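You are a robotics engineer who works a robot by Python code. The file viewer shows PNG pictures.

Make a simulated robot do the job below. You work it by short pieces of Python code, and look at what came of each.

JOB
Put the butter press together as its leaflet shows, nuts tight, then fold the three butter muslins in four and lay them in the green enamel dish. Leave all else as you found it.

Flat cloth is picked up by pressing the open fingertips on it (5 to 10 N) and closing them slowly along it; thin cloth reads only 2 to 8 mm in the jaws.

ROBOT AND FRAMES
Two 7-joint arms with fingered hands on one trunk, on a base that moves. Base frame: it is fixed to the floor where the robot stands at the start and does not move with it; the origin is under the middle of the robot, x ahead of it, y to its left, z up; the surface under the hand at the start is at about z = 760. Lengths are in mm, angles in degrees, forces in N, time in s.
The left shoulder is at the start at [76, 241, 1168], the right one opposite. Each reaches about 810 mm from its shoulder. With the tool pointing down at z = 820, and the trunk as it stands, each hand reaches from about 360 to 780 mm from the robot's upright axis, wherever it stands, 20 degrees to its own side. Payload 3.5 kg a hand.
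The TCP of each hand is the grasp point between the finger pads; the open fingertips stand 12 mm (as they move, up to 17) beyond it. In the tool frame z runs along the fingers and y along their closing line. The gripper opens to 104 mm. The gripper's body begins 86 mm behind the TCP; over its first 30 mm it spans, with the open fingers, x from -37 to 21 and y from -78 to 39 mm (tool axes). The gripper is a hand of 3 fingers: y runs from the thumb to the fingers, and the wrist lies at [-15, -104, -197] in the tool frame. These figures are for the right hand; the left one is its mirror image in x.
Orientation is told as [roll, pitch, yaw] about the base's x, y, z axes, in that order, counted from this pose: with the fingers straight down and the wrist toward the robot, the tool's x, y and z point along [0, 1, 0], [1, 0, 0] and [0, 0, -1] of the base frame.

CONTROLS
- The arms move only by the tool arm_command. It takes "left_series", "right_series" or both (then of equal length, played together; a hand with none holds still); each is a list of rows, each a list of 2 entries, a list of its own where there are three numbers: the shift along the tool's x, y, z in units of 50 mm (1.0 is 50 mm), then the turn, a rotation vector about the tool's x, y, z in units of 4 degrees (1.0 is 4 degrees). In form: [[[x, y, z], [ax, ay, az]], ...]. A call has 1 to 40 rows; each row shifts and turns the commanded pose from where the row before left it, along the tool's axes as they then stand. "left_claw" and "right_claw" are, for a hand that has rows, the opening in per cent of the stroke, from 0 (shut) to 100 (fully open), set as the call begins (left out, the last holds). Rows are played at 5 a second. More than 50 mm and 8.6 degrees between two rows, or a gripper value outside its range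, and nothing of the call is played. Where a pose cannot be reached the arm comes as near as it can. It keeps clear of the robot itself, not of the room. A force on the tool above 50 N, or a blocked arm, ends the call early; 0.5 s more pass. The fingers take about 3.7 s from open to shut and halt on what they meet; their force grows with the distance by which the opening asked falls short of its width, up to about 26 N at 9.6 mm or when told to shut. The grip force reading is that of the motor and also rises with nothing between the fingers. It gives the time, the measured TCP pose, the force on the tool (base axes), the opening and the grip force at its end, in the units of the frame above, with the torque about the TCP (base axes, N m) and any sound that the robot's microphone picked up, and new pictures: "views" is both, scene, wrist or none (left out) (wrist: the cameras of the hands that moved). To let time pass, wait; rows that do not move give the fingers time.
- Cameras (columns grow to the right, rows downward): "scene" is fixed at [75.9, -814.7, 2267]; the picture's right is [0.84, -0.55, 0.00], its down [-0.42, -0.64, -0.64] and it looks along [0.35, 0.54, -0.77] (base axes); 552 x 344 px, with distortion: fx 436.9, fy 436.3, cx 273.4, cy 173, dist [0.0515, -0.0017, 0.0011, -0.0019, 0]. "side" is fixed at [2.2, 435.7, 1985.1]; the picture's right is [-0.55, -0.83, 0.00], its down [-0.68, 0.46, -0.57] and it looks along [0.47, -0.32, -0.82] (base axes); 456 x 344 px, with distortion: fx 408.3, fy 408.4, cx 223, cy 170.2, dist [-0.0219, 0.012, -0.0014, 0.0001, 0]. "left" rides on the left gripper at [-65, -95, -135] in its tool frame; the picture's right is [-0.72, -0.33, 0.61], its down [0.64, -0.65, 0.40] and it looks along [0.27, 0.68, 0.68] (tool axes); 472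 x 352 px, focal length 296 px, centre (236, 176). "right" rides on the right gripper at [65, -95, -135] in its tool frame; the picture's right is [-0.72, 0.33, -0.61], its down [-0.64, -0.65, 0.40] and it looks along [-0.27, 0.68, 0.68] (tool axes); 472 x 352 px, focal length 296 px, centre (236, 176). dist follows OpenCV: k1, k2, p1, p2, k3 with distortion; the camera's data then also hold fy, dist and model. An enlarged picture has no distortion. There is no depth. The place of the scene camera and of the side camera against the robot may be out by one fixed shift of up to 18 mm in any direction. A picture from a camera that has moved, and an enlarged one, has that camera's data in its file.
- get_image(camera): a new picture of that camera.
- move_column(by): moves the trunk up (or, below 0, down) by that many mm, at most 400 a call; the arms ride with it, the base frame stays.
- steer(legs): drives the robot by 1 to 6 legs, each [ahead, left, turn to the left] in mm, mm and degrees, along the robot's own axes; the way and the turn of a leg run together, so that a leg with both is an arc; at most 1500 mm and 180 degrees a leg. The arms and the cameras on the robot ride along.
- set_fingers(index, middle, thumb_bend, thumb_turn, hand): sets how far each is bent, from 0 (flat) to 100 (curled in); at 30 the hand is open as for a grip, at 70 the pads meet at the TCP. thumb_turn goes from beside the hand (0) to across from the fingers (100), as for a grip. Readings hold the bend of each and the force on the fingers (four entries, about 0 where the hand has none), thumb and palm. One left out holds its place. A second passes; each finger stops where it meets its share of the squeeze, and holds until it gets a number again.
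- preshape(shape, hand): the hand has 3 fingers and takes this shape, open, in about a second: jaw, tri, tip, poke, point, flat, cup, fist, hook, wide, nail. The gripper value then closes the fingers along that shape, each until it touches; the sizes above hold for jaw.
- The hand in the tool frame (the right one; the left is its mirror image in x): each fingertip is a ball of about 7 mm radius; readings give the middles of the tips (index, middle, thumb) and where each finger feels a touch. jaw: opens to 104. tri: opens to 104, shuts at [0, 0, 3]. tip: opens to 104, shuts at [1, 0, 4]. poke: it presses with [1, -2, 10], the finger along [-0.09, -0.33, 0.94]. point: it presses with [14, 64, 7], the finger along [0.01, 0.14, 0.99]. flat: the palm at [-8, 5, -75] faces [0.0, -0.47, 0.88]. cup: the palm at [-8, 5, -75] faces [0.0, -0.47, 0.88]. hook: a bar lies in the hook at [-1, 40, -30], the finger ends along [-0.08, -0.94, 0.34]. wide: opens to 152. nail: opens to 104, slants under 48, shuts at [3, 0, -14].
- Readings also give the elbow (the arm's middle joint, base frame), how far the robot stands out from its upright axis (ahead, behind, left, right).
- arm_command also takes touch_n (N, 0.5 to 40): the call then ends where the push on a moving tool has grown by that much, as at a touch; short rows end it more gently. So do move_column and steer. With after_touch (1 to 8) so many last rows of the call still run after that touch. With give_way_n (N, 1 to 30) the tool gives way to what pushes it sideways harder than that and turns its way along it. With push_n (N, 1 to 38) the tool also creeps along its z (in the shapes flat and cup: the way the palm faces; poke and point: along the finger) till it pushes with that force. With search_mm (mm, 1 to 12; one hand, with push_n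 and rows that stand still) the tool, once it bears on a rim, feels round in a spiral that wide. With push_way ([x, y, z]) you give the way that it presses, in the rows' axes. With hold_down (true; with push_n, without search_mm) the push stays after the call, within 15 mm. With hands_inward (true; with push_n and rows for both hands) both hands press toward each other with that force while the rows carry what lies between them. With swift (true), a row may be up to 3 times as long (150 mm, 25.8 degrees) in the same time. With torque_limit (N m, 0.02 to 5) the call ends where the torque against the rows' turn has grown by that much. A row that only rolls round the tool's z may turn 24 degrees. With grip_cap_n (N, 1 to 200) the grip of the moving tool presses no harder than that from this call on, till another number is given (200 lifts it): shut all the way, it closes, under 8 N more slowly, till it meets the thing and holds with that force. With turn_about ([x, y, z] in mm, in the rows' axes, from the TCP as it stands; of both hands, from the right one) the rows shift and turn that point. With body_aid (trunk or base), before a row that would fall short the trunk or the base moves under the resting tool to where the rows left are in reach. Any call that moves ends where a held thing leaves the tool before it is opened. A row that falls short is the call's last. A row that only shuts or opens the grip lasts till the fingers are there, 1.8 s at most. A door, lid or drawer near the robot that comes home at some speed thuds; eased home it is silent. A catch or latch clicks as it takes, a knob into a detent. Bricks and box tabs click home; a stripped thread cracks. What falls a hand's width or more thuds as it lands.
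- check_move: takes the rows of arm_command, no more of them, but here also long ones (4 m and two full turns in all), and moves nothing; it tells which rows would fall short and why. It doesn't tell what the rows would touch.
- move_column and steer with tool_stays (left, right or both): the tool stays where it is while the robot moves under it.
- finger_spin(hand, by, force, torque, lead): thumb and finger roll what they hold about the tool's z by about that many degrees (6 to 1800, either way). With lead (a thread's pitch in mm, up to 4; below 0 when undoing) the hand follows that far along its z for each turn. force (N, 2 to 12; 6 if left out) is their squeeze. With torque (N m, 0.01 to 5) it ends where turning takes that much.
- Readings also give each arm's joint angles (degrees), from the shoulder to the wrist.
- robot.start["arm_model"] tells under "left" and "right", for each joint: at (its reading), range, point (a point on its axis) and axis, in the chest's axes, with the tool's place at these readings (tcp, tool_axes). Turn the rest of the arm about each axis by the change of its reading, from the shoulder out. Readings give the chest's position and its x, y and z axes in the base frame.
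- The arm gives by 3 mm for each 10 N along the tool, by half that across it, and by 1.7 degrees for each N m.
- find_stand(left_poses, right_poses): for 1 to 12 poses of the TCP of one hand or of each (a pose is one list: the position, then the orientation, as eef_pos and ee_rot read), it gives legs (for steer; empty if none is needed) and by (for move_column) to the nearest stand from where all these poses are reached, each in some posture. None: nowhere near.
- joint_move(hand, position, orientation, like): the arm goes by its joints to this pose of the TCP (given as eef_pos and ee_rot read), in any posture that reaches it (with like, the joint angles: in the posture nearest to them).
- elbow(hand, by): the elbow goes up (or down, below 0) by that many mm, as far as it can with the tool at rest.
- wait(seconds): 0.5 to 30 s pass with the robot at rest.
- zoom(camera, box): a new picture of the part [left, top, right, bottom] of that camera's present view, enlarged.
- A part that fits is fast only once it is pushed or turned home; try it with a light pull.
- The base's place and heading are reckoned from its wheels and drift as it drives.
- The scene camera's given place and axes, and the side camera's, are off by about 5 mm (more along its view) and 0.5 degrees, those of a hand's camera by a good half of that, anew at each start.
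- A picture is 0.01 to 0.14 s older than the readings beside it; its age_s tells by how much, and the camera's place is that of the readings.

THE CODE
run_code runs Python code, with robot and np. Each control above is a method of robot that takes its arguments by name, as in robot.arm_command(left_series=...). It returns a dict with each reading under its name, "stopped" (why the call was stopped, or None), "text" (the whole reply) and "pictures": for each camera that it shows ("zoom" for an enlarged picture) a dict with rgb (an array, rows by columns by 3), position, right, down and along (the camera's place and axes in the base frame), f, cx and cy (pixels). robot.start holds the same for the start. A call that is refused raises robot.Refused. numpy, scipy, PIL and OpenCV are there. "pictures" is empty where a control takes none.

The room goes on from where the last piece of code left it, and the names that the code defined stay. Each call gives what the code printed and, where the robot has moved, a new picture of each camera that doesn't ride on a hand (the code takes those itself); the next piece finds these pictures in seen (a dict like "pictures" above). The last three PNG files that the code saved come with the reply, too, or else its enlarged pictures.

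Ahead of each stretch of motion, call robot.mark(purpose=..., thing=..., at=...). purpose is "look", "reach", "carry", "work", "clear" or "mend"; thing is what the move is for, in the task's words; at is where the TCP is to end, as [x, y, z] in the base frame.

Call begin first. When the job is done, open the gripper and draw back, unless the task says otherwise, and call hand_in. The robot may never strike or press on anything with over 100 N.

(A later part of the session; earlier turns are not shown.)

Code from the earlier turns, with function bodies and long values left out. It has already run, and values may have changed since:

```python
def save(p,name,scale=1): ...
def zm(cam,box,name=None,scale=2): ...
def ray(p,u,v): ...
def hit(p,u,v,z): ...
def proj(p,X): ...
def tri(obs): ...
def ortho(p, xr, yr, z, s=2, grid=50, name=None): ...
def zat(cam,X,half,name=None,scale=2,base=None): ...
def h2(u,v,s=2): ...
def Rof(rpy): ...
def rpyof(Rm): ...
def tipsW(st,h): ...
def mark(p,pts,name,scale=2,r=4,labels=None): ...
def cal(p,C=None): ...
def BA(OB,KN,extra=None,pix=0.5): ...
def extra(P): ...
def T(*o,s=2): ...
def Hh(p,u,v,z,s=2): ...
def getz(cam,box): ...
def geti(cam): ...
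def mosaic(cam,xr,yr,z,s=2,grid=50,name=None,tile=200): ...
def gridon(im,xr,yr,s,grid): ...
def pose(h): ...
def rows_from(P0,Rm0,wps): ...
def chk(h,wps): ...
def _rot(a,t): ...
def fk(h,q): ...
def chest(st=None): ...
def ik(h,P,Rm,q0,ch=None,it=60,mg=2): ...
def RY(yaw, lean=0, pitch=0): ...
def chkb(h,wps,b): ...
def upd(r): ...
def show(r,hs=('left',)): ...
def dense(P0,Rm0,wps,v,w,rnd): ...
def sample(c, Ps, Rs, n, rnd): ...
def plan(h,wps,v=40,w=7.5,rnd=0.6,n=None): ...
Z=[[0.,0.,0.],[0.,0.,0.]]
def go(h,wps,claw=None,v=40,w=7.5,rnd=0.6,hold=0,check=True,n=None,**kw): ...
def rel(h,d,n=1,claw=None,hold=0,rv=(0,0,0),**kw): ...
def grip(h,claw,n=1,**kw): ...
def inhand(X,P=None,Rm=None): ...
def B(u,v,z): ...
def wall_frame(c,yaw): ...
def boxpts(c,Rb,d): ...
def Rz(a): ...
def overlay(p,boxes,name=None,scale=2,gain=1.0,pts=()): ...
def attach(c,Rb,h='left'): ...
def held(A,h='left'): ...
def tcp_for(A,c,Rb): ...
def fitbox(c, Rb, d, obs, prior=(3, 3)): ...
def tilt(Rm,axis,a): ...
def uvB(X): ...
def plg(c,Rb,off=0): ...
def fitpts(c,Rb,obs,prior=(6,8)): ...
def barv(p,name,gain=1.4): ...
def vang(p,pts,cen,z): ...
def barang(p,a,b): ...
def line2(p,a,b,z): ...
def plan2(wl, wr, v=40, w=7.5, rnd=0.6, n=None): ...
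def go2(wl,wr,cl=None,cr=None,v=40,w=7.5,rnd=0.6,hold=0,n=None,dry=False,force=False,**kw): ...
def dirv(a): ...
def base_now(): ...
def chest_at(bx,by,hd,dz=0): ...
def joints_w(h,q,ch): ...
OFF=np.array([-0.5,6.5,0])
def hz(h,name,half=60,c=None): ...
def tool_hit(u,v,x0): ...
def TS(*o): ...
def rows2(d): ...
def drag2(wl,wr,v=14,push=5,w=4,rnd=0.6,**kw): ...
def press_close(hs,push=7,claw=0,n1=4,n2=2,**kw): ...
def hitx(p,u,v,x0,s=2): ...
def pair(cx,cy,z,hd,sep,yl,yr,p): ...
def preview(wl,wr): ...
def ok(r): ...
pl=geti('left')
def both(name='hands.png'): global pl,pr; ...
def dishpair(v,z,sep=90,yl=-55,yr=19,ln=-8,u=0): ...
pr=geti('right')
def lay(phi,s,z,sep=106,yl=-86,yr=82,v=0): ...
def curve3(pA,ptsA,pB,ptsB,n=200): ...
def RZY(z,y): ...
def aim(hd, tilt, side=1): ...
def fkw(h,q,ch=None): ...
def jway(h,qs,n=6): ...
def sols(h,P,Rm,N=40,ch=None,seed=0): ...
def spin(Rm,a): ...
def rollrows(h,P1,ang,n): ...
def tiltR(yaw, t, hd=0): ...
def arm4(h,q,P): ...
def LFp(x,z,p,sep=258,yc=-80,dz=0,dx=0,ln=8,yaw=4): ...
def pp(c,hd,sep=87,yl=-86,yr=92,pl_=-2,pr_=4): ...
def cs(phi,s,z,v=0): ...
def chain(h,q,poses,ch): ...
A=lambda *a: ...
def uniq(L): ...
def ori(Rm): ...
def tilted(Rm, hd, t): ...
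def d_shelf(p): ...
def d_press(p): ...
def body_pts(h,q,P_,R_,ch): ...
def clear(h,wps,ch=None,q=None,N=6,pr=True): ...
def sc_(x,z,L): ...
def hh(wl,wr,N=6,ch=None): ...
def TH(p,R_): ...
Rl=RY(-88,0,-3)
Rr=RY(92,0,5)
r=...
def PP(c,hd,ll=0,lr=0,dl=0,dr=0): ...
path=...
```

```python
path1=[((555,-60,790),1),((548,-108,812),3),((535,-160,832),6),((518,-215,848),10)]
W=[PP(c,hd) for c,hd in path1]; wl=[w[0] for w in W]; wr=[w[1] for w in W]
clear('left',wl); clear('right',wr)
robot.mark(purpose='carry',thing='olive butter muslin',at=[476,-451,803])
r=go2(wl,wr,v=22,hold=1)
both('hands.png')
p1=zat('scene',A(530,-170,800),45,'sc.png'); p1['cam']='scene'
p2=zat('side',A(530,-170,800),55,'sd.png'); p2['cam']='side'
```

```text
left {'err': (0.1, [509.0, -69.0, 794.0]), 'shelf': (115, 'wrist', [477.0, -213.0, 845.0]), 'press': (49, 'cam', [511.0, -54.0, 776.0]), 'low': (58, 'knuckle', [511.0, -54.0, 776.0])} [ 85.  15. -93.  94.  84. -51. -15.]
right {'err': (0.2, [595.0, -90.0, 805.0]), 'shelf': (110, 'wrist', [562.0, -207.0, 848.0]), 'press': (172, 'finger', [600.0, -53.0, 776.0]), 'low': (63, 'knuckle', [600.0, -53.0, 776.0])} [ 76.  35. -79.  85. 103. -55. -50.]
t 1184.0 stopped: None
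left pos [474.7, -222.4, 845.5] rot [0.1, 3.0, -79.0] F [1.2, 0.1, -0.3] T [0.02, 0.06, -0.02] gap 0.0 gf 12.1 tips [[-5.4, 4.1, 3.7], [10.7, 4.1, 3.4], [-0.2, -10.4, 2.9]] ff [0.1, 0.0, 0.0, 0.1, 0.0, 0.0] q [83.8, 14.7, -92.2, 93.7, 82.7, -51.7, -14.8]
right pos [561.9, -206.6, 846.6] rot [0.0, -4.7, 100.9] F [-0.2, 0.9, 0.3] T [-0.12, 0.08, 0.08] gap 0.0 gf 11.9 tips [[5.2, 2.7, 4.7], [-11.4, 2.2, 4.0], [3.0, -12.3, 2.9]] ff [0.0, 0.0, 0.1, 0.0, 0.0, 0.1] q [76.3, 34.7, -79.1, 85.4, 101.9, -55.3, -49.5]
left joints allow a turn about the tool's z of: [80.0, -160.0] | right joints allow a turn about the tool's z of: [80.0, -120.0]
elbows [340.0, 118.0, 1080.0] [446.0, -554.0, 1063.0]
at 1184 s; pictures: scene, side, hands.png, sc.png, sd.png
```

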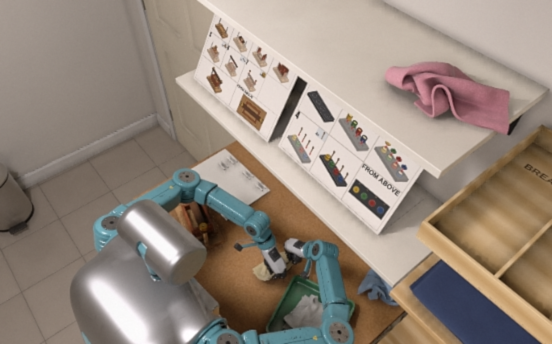

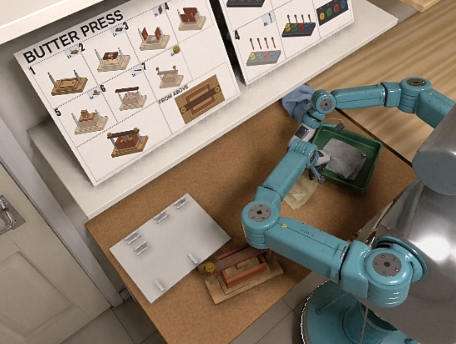

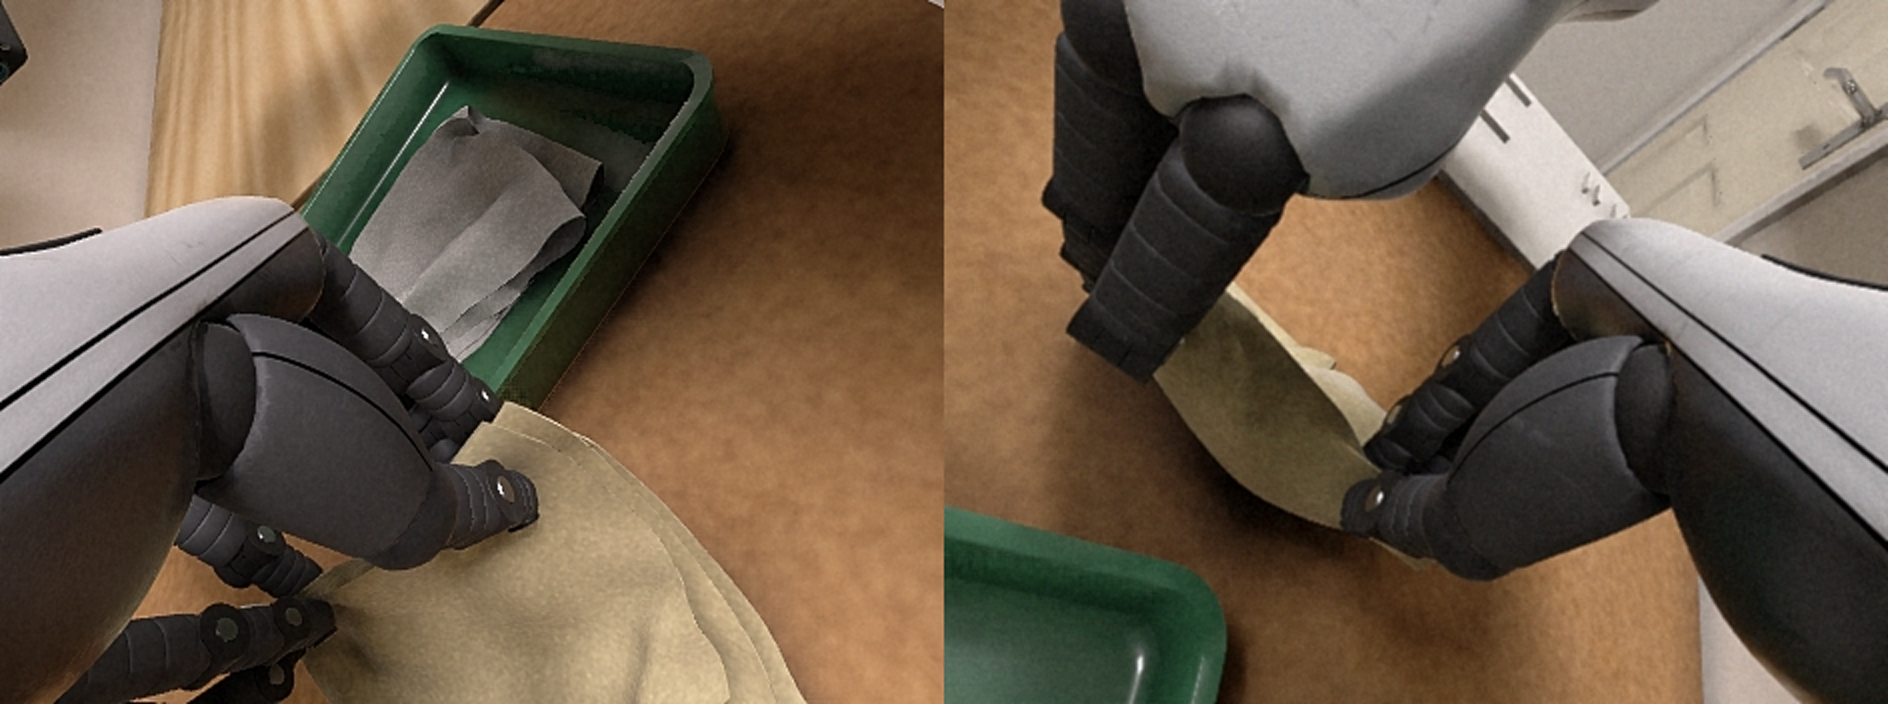

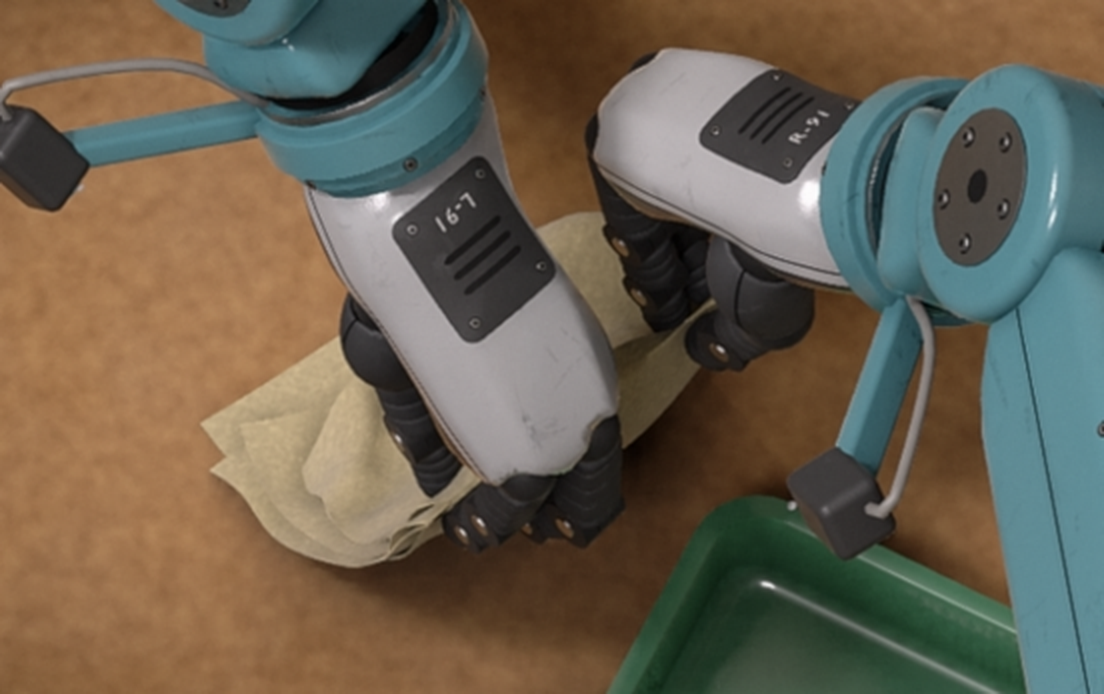

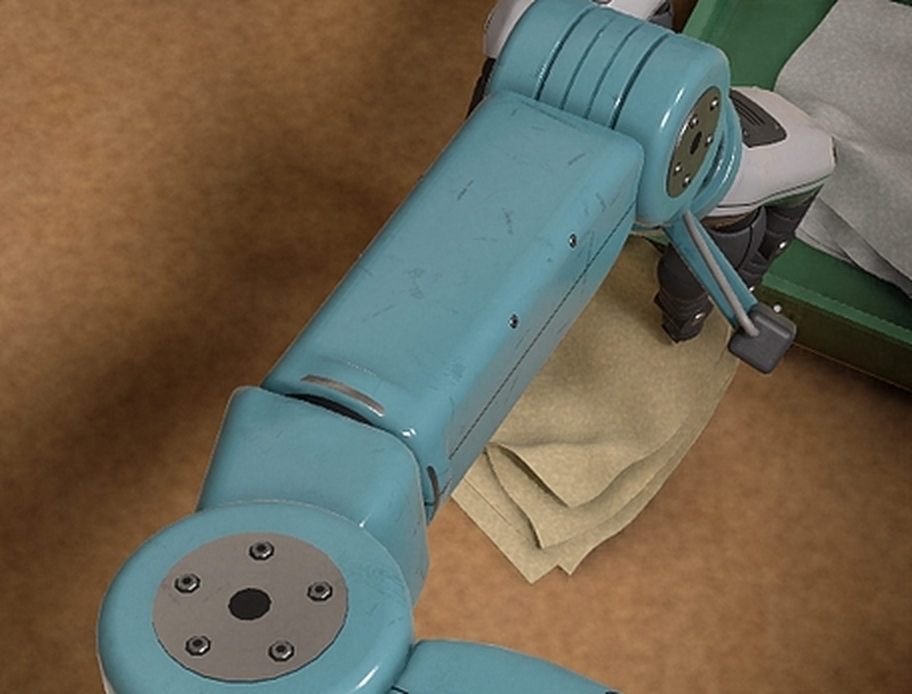

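```python
r=upd(robot.steer(legs=[[0,0,-16]],tool_stays='both')); show(r,('left','right')); print(base_now())
path2=[((507,-290,866),13),((506,-365,866),14),((512,-410,846),14),((517,-432,820),13),((519,-441,804),13)]
W=[PP(c,hd) for c,hd in path2]; wl=[w[0] for w in W]; wr=[w[1] for w in W]
clear('left',wl); clear('right',wr); hh(wl,wr); go2(wl,wr,v=20,dry=True);
```

```text
t 1187.0 stopped: None
left pos [474.3, -221.5, 845.8] rot [0.0, 3.0, -79.0] F [1.0, -0.4, 0.0] T [0.1, 0.02, -0.02] gap 0.0 gf 12.6 tips [[-5.4, 4.1, 3.7], [10.7, 4.1, 3.4], [-0.2, -10.4, 2.9]] ff [0.0, 0.1, 0.0, 0.1, 0.1, 0.0] q [83.8, 37.7, -93.7, 112.1, 73.5, -48.5, 0.2]
right pos [561.3, -205.7, 846.9] rot [0.0, -4.9, 100.8] F [-0.2, 0.4, 0.0] T [-0.03, 0.06, 0.08] gap 0.0 gf 12.1 tips [[5.2, 2.7, 4.7], [-11.4, 2.2, 4.0], [3.0, -12.3, 2.9]] ff [0.0, 0.0, 0.0, 0.1, 0.0, 0.1] q [78.9, 6.4, -79.2, 59.2, 104.7, -63.3, -62.5]

[  48.7 -248.8   -3.2]
left {'err': (0.1, [469.0, -421.0, 846.0]), 'shelf': (102, 'elbow', [463.0, -338.0, 866.0]), 'press': (118, 'elbow', [473.0, -235.0, 849.0]), 'low': (45, 'knuckle', [476.0, -451.0, 804.0])} [ 79.  -6. -95.  72.  66. -48.  10.]
right {'err': (0.2, [558.0, -230.0, 853.0]), 'shelf': (92, 'wrist', [550.0, -280.0, 866.0]), 'press': (244, 'finger', [559.0, -218.0, 850.0]), 'low': (49, 'knuckle', [562.0, -431.0, 804.0])} [ 73.  32. -74.  61. 112. -75. -88.]
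hand-hand (17, 'hand', 'hand', 0, np.float64(0.67))
ok 16 rows
at 1187 s; pictures: scene, side
```

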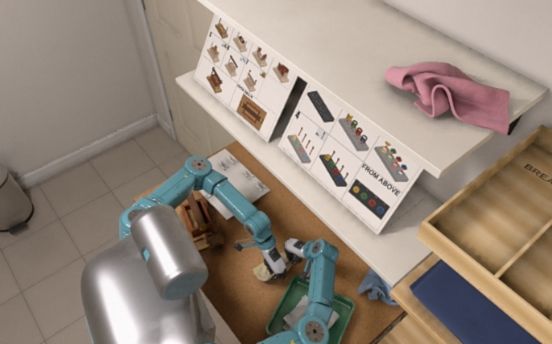

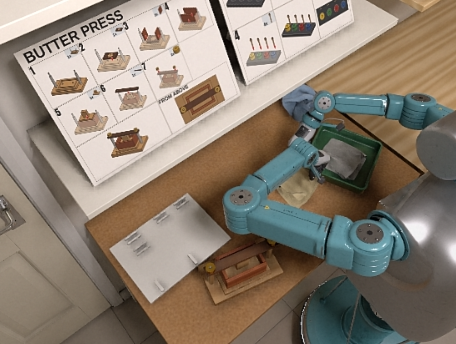

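```python
path2=[((503,-290,868),15),((500,-365,872),19),((512,-420,848),19),((519,-442,822),19)]
W=[PP(c,hd) for c,hd in path2]; wl=[w[0] for w in W]; wr=[w[1] for w in W]
clear('left',wl); clear('right',wr)
r=go2(wl,wr,v=18,hold=1)
both('hands.png')
p1=zat('scene',A(505,-400,800),45,'sc.png'); p1['cam']='scene'
p2=zat('side',A(505,-400,800),50,'sd.png'); p2['cam']='side'
```

```text
left {'err': (0.2, [462.0, -398.0, 864.0]), 'shelf': (102, 'elbow', [460.0, -315.0, 869.0]), 'press': (118, 'elbow', [472.0, -235.0, 850.0]), 'low': (63, 'knuckle', [477.0, -456.0, 822.0])} [ 80.  -7. -94.  74.  61. -51.  20.]
right {'err': (0.2, [556.0, -230.0, 854.0]), 'shelf': (86, 'wrist', [542.0, -351.0, 872.0]), 'press': (243, 'finger', [559.0, -218.0, 850.0]), 'low': (67, 'knuckle', [561.0, -428.0, 822.0])} [ 75.  30. -75.  60. 113. -81. -91.]
t 1190.8 stopped: None
left pos [477.0, -456.5, 822.0] rot [0.1, 3.2, -70.0] F [0.4, 0.5, 0.3] T [0.02, -0.06, 0.01] gap 0.0 gf 12.4 tips [[-5.4, 4.1, 3.7], [10.7, 4.1, 3.4], [-0.2, -10.4, 2.9]] ff [0.0, 0.0, 0.0, 0.0, 0.1, 0.0] q [79.6, -7.1, -92.9, 73.8, 60.3, -52.0, 19.8]
right pos [560.6, -427.6, 821.6] rot [-0.2, -5.1, 109.8] F [-1.3, -0.1, 0.0] T [0.01, -0.06, -0.03] gap 0.0 gf 12.4 tips [[5.2, 2.7, 4.7], [-11.4, 2.2, 4.0], [3.0, -12.3, 2.9]] ff [0.0, 0.1, 0.1, 0.0, 0.0, 0.0] q [75.1, 30.1, -74.6, 60.3, 113.1, -80.2, -91.3]
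left joints allow a turn about the tool's z of: [50.0, -60.0] | right joints allow a turn about the tool's z of: [80.0, -80.0]
elbows [411.0, -90.0, 1061.0] [356.0, -631.0, 1057.0]
at 1191 s; pictures: scene, side, hands.png, sc.png, sd.png
```

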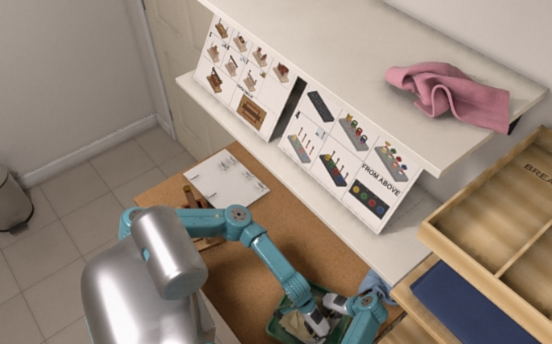

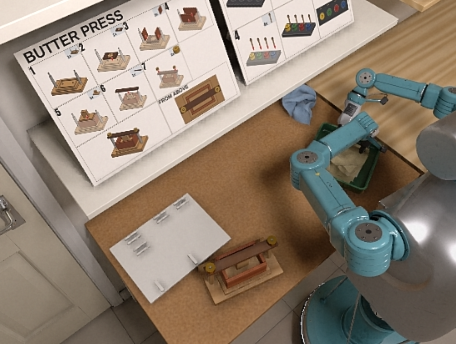

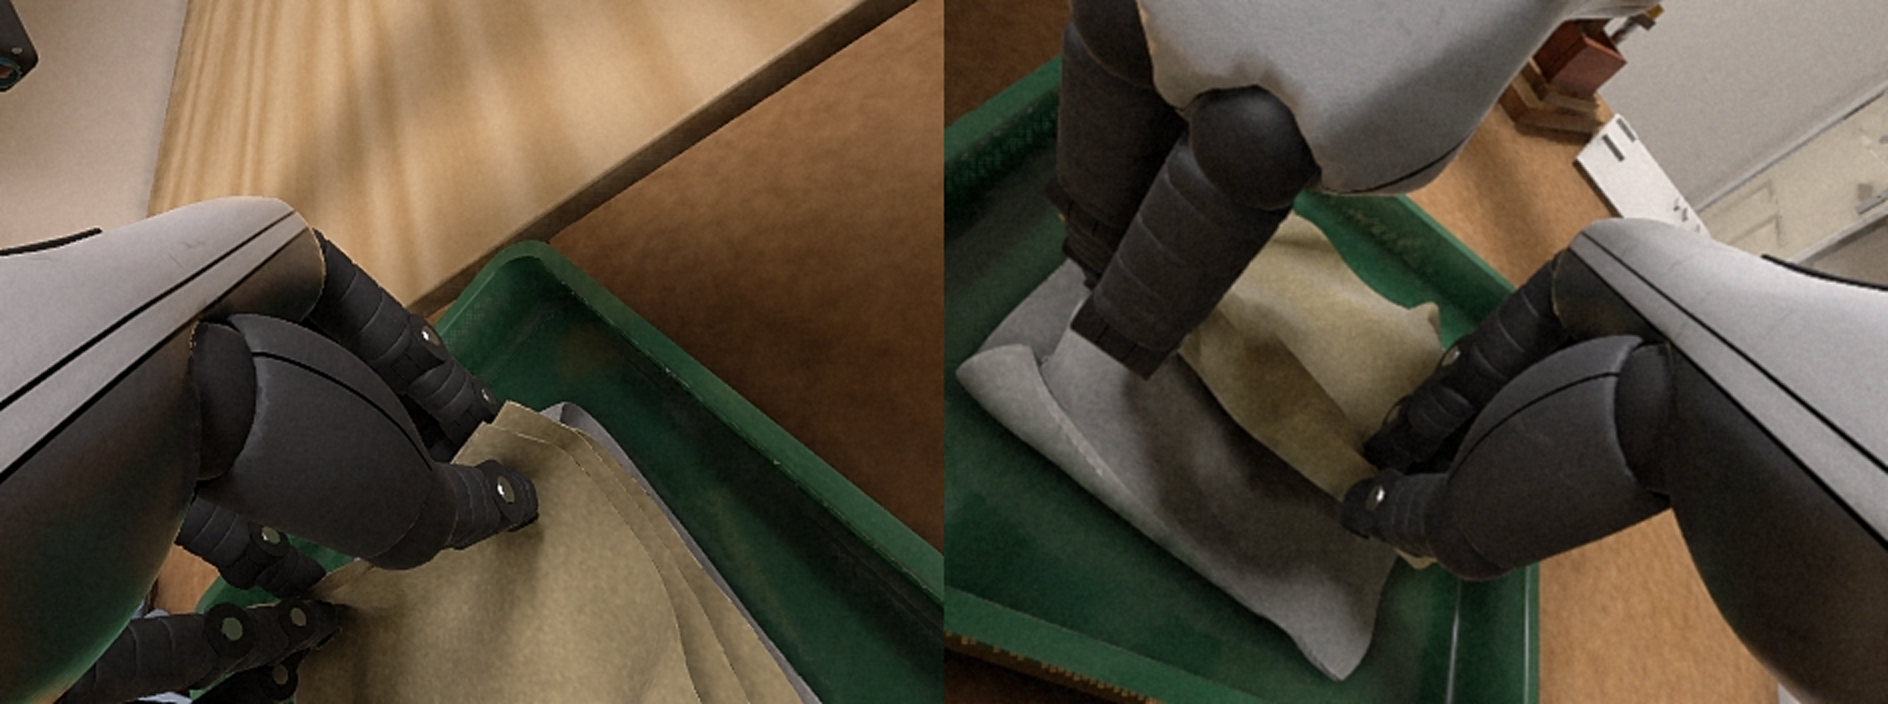

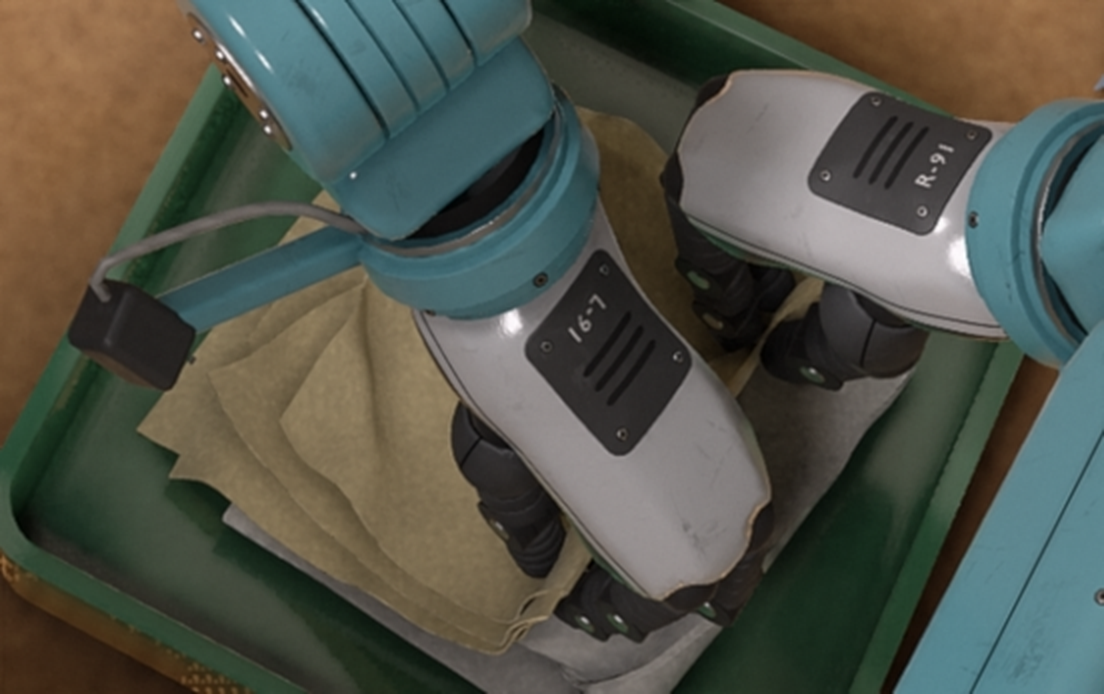

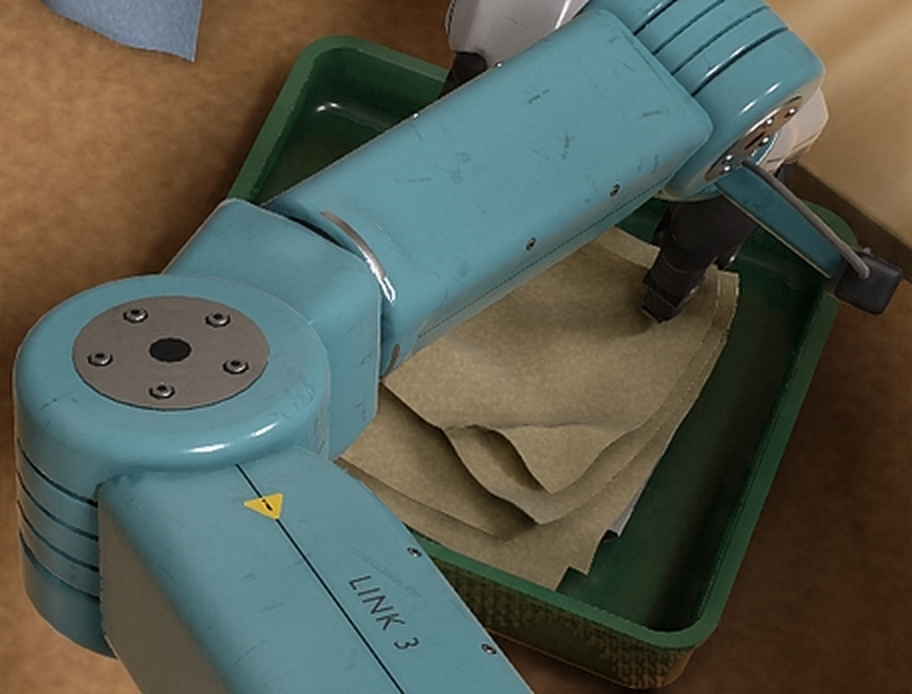

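```python
for n_,a_,b_ in [('B_R',(282,420),(552,493)),('T_R',(210,373),(538,524)),('T_L',(137,430),(556,592)),('B_L',(170,478),(590,573)),('grey',(222,517),(618,535))]:
    print(n_,TS((p1,*a_),(p2,*b_)))
print('grey nose',Hh(pr,958-944,372,775).round(),Hh(pr,1340-944,682,772).round())
print('grey nose near (left cam)',Hh(pl,565,403,778).round())
```

```text
B_R (array([ 442.4, -372.6,  786.2]), array([0.3, 0.3]))
T_R (array([ 431.8, -352.9,  793.6]), array([0.1, 0.1]))
T_L (array([ 410.8, -349.2,  774.8]), array([0.5, 0.5]))
B_L (array([ 410.2, -365.7,  775.7]), array([0.1, 0.1]))
grey (array([ 415.2, -383.9,  780.6]), array([0.2, 0.2]))
grey nose [ 470. -489.  775.] [ 607. -452.  772.]
grey nose near (left cam) [ 470. -490.  778.]
at 1191 s; pictures: none, as the robot has not moved
```

```python
W=[PP(c,hd) for c,hd in [((521,-448,810),19),((522,-451,802),19)]]; wl=[w[0] for w in W]; wr=[w[1] for w in W]
r=go2(wl,wr,v=10)
robot.mark(purpose='clear',thing='olive butter muslin',at=[470,-440,860])
W=[PP(c,hd) for c,hd in [((523,-454,812),19),((523,-454,850),19)]]; wl=[w[0] for w in W]; wr=[w[1] for w in W]
a_,S=plan2(wl,wr,v=14)
for k in a_: a_[k]=[Z]*6+a_[k]
r=upd(robot.arm_command(**a_,left_claw=36,right_claw=36)); show(r,('left','right'))
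both('hands.png')
p1=zat('scene',A(505,-400,800),45,'sc.png'); p1['cam']='scene'
p2=zat('side',A(505,-400,800),50,'sd.png'); p2['cam']='side'
```

```text
t 1192.2 stopped: None
left pos [480.0, -465.1, 802.1] rot [-0.4, 2.9, -70.1] F [1.3, -0.1, 0.2] T [0.12, -0.04, 0.0] gap 0.0 gf 11.4 tips [[-5.4, 4.1, 3.7], [10.7, 4.1, 3.4], [-0.2, -10.4, 2.9]] ff [0.0, 0.1, 0.1, 0.0, 0.0, 0.0] q [75.5, -9.3, -91.2, 68.3, 58.7, -50.7, 15.7]
right pos [564.7, -436.5, 802.1] rot [0.2, -4.8, 110.3] F [-1.0, 0.3, 0.5] T [-0.07, 0.05, 0.08] gap 0.0 gf 11.4 tips [[5.2, 2.7, 4.7], [-11.4, 2.2, 4.0], [3.0, -12.3, 2.9]] ff [0.1, 0.0, 0.0, 0.1, 0.1, 0.0] q [74.0, 27.8, -74.6, 54.0, 112.5, -81.3, -95.9]
left joints allow a turn about the tool's z of: [40.0, -60.0] | right joints allow a turn about the tool's z of: [80.0, -30.0]
elbows [400.0, -101.0, 1044.0] [359.0, -620.0, 1051.0]
t 1196.0 stopped: None
left pos [481.1, -468.6, 849.9] rot [0.4, 2.7, -70.0] F [0.2, 0.1, -1.0] T [-0.04, -0.01, -0.04] gap 35.5 gf 0.2 tips [[-7.0, 26.2, 4.2], [10.8, 26.4, 4.1], [-0.1, -25.8, 2.5]] ff [0.0, 0.0, 0.0, 0.0, 0.0, 0.0] q [79.9, -9.0, -88.0, 72.7, 59.9, -56.1, 17.9]
right pos [565.2, -439.2, 850.2] rot [-0.3, -5.0, 109.8] F [0.3, 0.3, -0.4] T [0.01, 0.05, 0.05] gap 36.7 gf 0.1 tips [[5.8, 26.5, 4.1], [-10.8, 26.2, 4.2], [0.0, -27.3, 2.8]] ff [0.0, 0.0, 0.1, 0.0, 0.0, 0.1] q [77.0, 31.5, -72.4, 61.3, 113.0, -83.6, -89.7]
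left joints allow a turn about the tool's z of: [40.0, -60.0] | right joints allow a turn about the tool's z of: [80.0, -80.0]
at 1196 s; pictures: scene, side, hands.png, sc.png, sd.png
```

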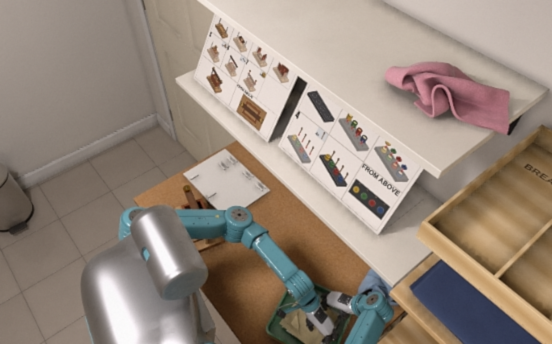

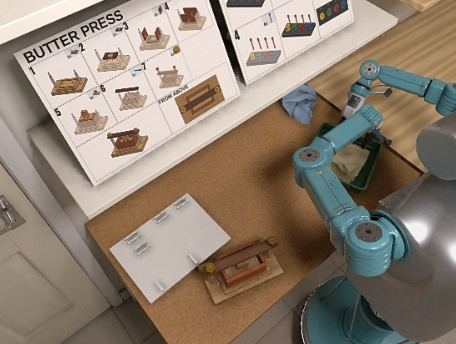

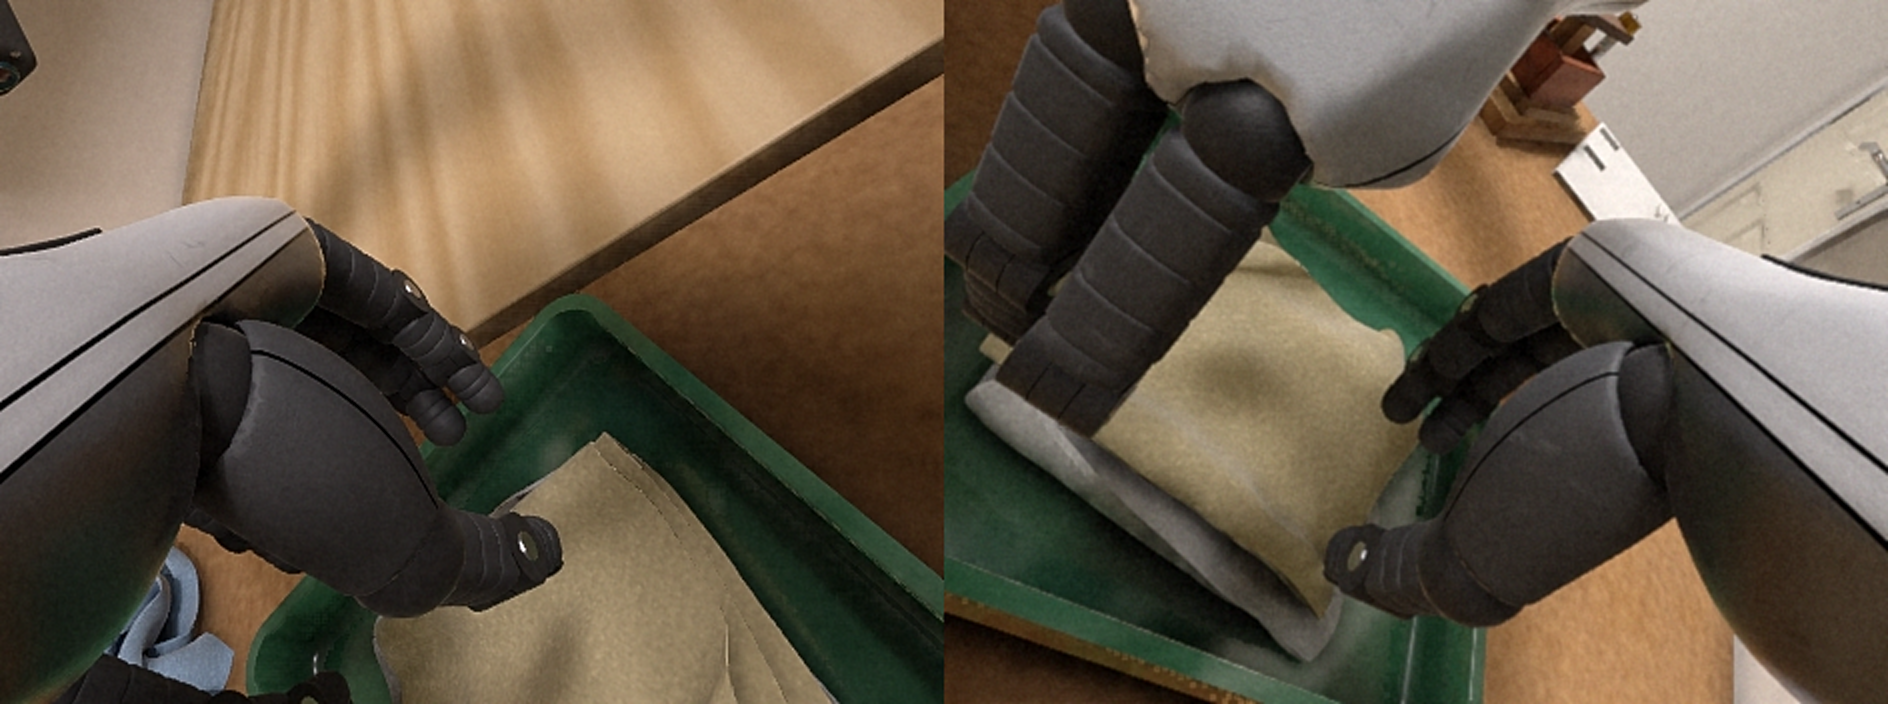

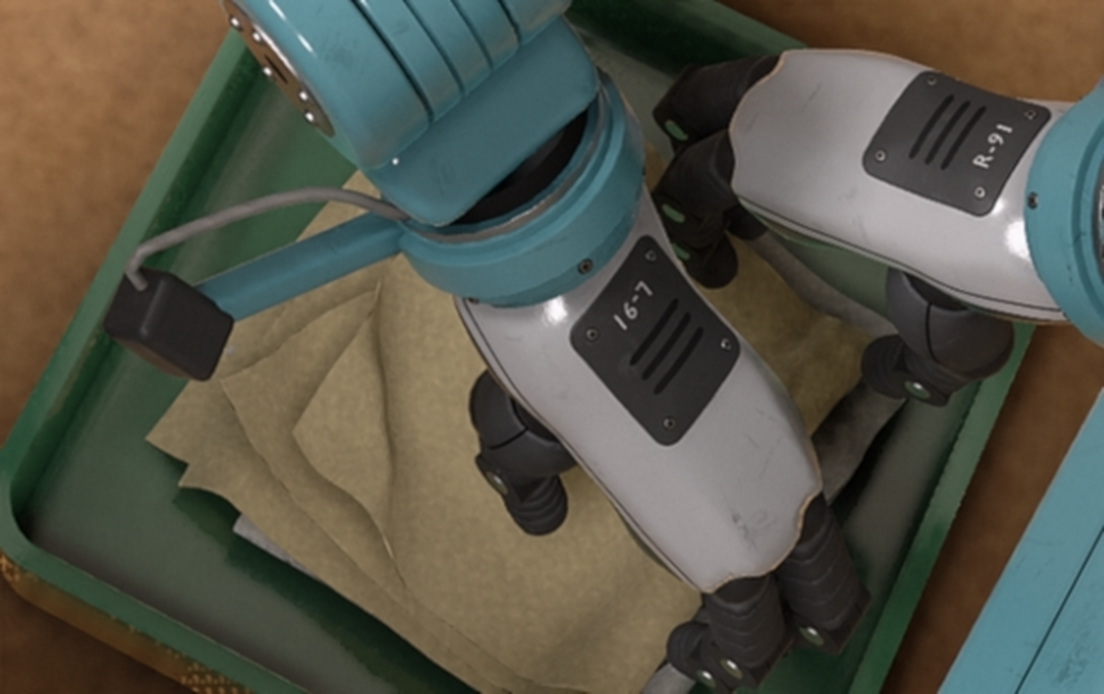

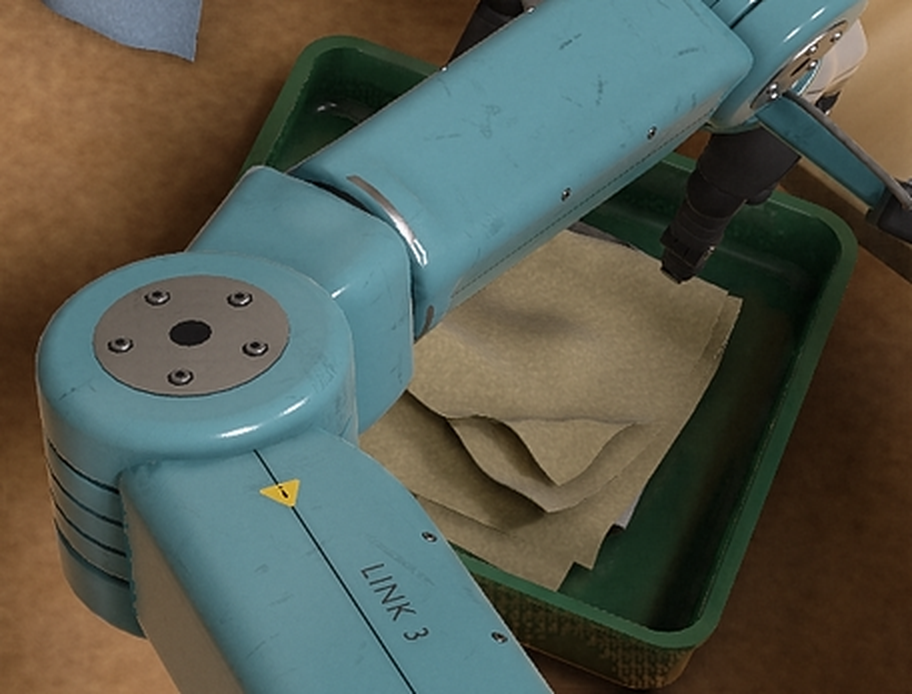

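```python
q1=zat('scene',A(445,-385,790),18,'sc.png'); q1['cam']='scene'
q2=zat('side',A(445,-385,790),20,'sd.png'); q2['cam']='side'
for n_,a_,b_ in [('B_R',(293,433),(561,484)),('T_R',(221,380),(548,512)),('T_L',(146,439),(557,592)),('B_L',(179,485),(592,570))]:
    print(n_,TS((p1,*a_),(p2,*b_)))
```

```text
B_R (array([ 442.8, -377.5,  787.5]), array([0.1, 0.1]))
T_R (array([ 432.4, -357.4,  797.4]), array([0., 0.]))
T_L (array([ 411.9, -351.7,  771.5]), array([0.2, 0.2]))
B_L (array([ 411.3, -368.3,  774.3]), array([0.2, 0.2]))
at 1196 s; pictures: sc.png, sd.png
```

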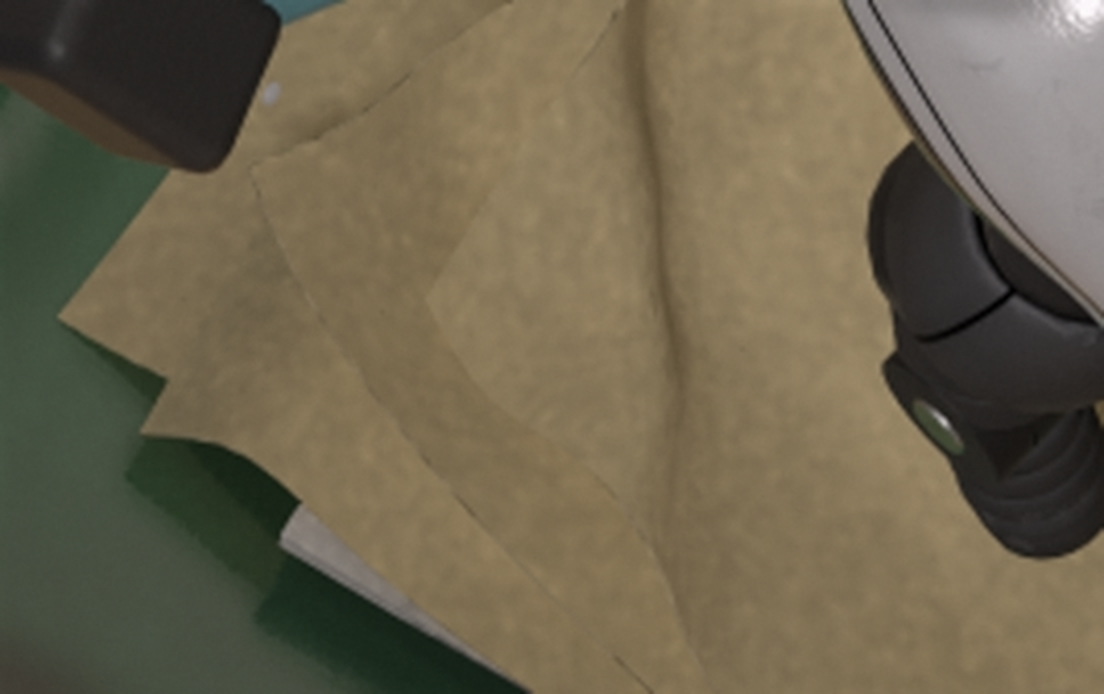

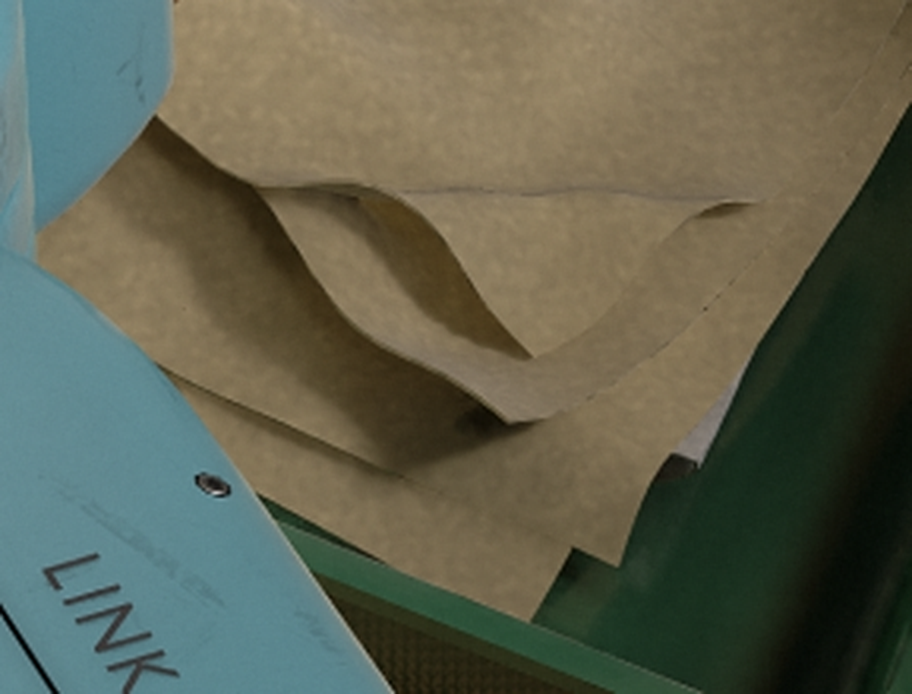

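```python
print('crest edge1',TS((q1,622,5),(q2,370,186)))
print('crest edge2',TS((q1,655,550),(q2,722,202)))
curve3(q2,[(450,190),(530,190),(600,191),(660,197)],q1,[(630,0),(640,120),(655,260),(672,380),(665,480),(655,550)])
print('valley',TS((q1,700,680),(q2,790,195)))
print('far nose',Hh(pr,1320-944,618,785).round(),'near nose',TS((pl,604,433),(p2,743,298)))
```

```text
crest edge1 (array([ 475.5, -366.7,  803. ]), array([0.4, 0.4]))
crest edge2 (array([ 445.6, -415.6,  795.5]), array([0.3, 0.3]))
(450, 190) -> [643. 152.] [ 469.6 -379.9  798. ] 0.0
(530, 190) -> [657. 277.] [ 463.3 -391.6  796.3] 0.0
(600, 191) -> [671. 390.] [ 457.8 -402.   794.3] 0.0
(660, 197) -> [665. 476.] [ 451.9 -409.2  794. ] 0.0
valley (array([ 442.3, -428.5,  791.2]), array([0.5, 0.5]))
far nose [ 598. -447.  785.] near nose (array([ 460.3, -484. ,  810.8]), array([0.4, 0.4]))
at 1196 s; pictures: none, as the robot has not moved
```

```python
print('T_R side edge'); curve3(q1,[(252,170),(330,132),(410,75),(505,3)],q2,[(510,422),(450,378),(385,345),(335,305),(300,250),(262,190)])
curve3(p1,[(320,320),(350,303),(378,285)],q2,[(450,378),(385,345),(335,305),(300,250),(262,190),(215,165),(155,115)])
print('B_R side edge'); curve3(q1,[(430,298),(500,180),(575,72),(615,12)],q2,[(535,358),(480,295),(440,235),(400,197),(350,183),(262,186)])
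print('lower top',[(Hh(q2,u,v,776)+OFF).round() for u,v in [(160,368),(400,472)]])
```

```text
T_R side edge
(252, 170) -> [509. 421.] [ 432.7 -357.6  797.2] 0.1
(330, 132) -> [458. 384.] [ 443.1 -357.9  794.3] 0.1
(410, 75) -> [392. 348.] [ 455.  -356.5  790.7] 0.0
(505, 3) -> [328. 293.] [ 468.5 -355.5  790.5] 0.0
(320, 320) -> [334. 304.] [ 467. -356.  789.] 0.0
(350, 303) -> [302. 252.] [ 476.3 -357.2  790.9] 0.0
(378, 285) -> [270. 203.] [ 485.2 -358.   793.3] 0.0
B_R side edge
(430, 298) -> [533. 355.] [ 443.6 -376.9  786.2] 0.0
(500, 180) -> [474. 285.] [ 455.5 -372.8  794.5] 0.1
(575, 72) -> [417. 214.] [ 467.4 -369.7  802.2] 0.0
(615, 12) -> [370. 189.] [ 474.9 -366.7  802.5] 0.0
lower top [array([ 478., -333.,  776.]), array([ 443., -351.,  776.])]
at 1196 s; pictures: none, as the robot has not moved
```

```python
h1=zat('side',A(770,-470,775),26,'sd.png'); h1['cam']='side'
h2_=zat('scene',A(770,-470,775),26,'sc.png'); h2_['cam']='scene'
h3=zat('left',A(770,-470,775),50,'l1.png'); h3['cam']='left'
```

```text
at 1196 s; pictures: sd.png, sc.png, l1.png
```

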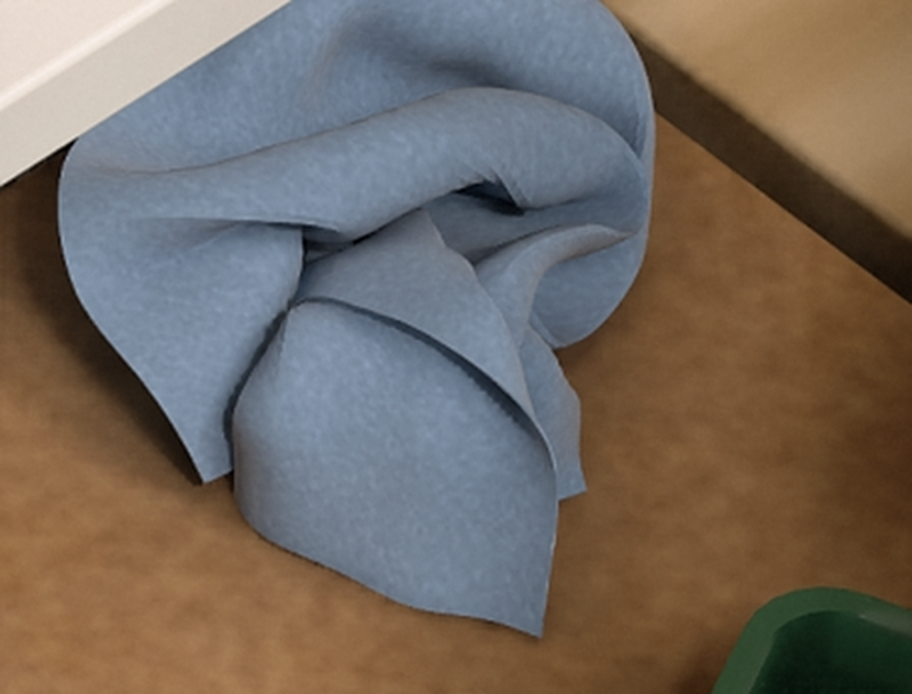

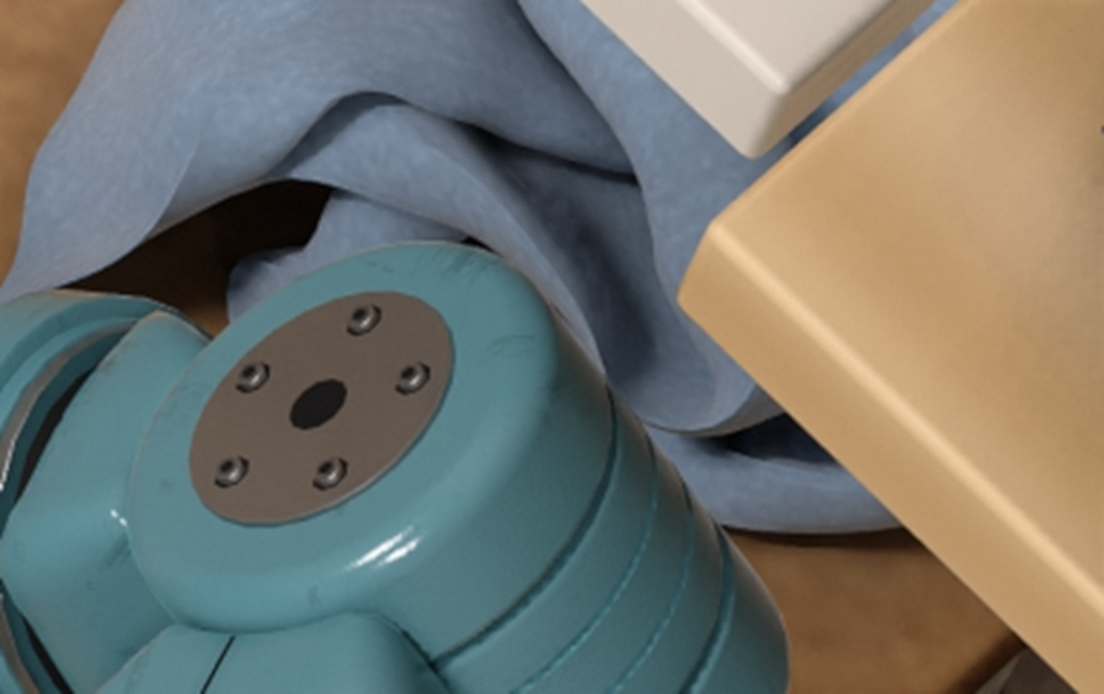

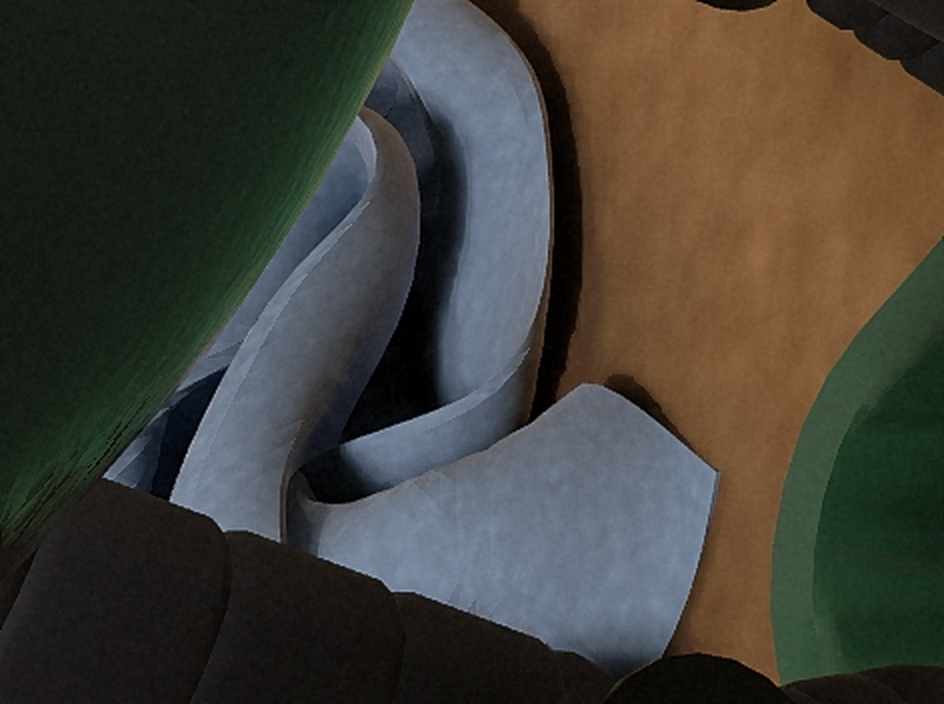

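```python
s0=geti('scene'); s0['cam']='scene'; d0=geti('side'); d0['cam']='side'
c1=zm('scene',[352,130,552,344],'sc.png',2); c1['cam']='scene'
c2=zm('side',[256,0,456,200],'sd.png',2); c2['cam']='side'
```

```text
at 1196 s; pictures: sc.png, sd.png
```

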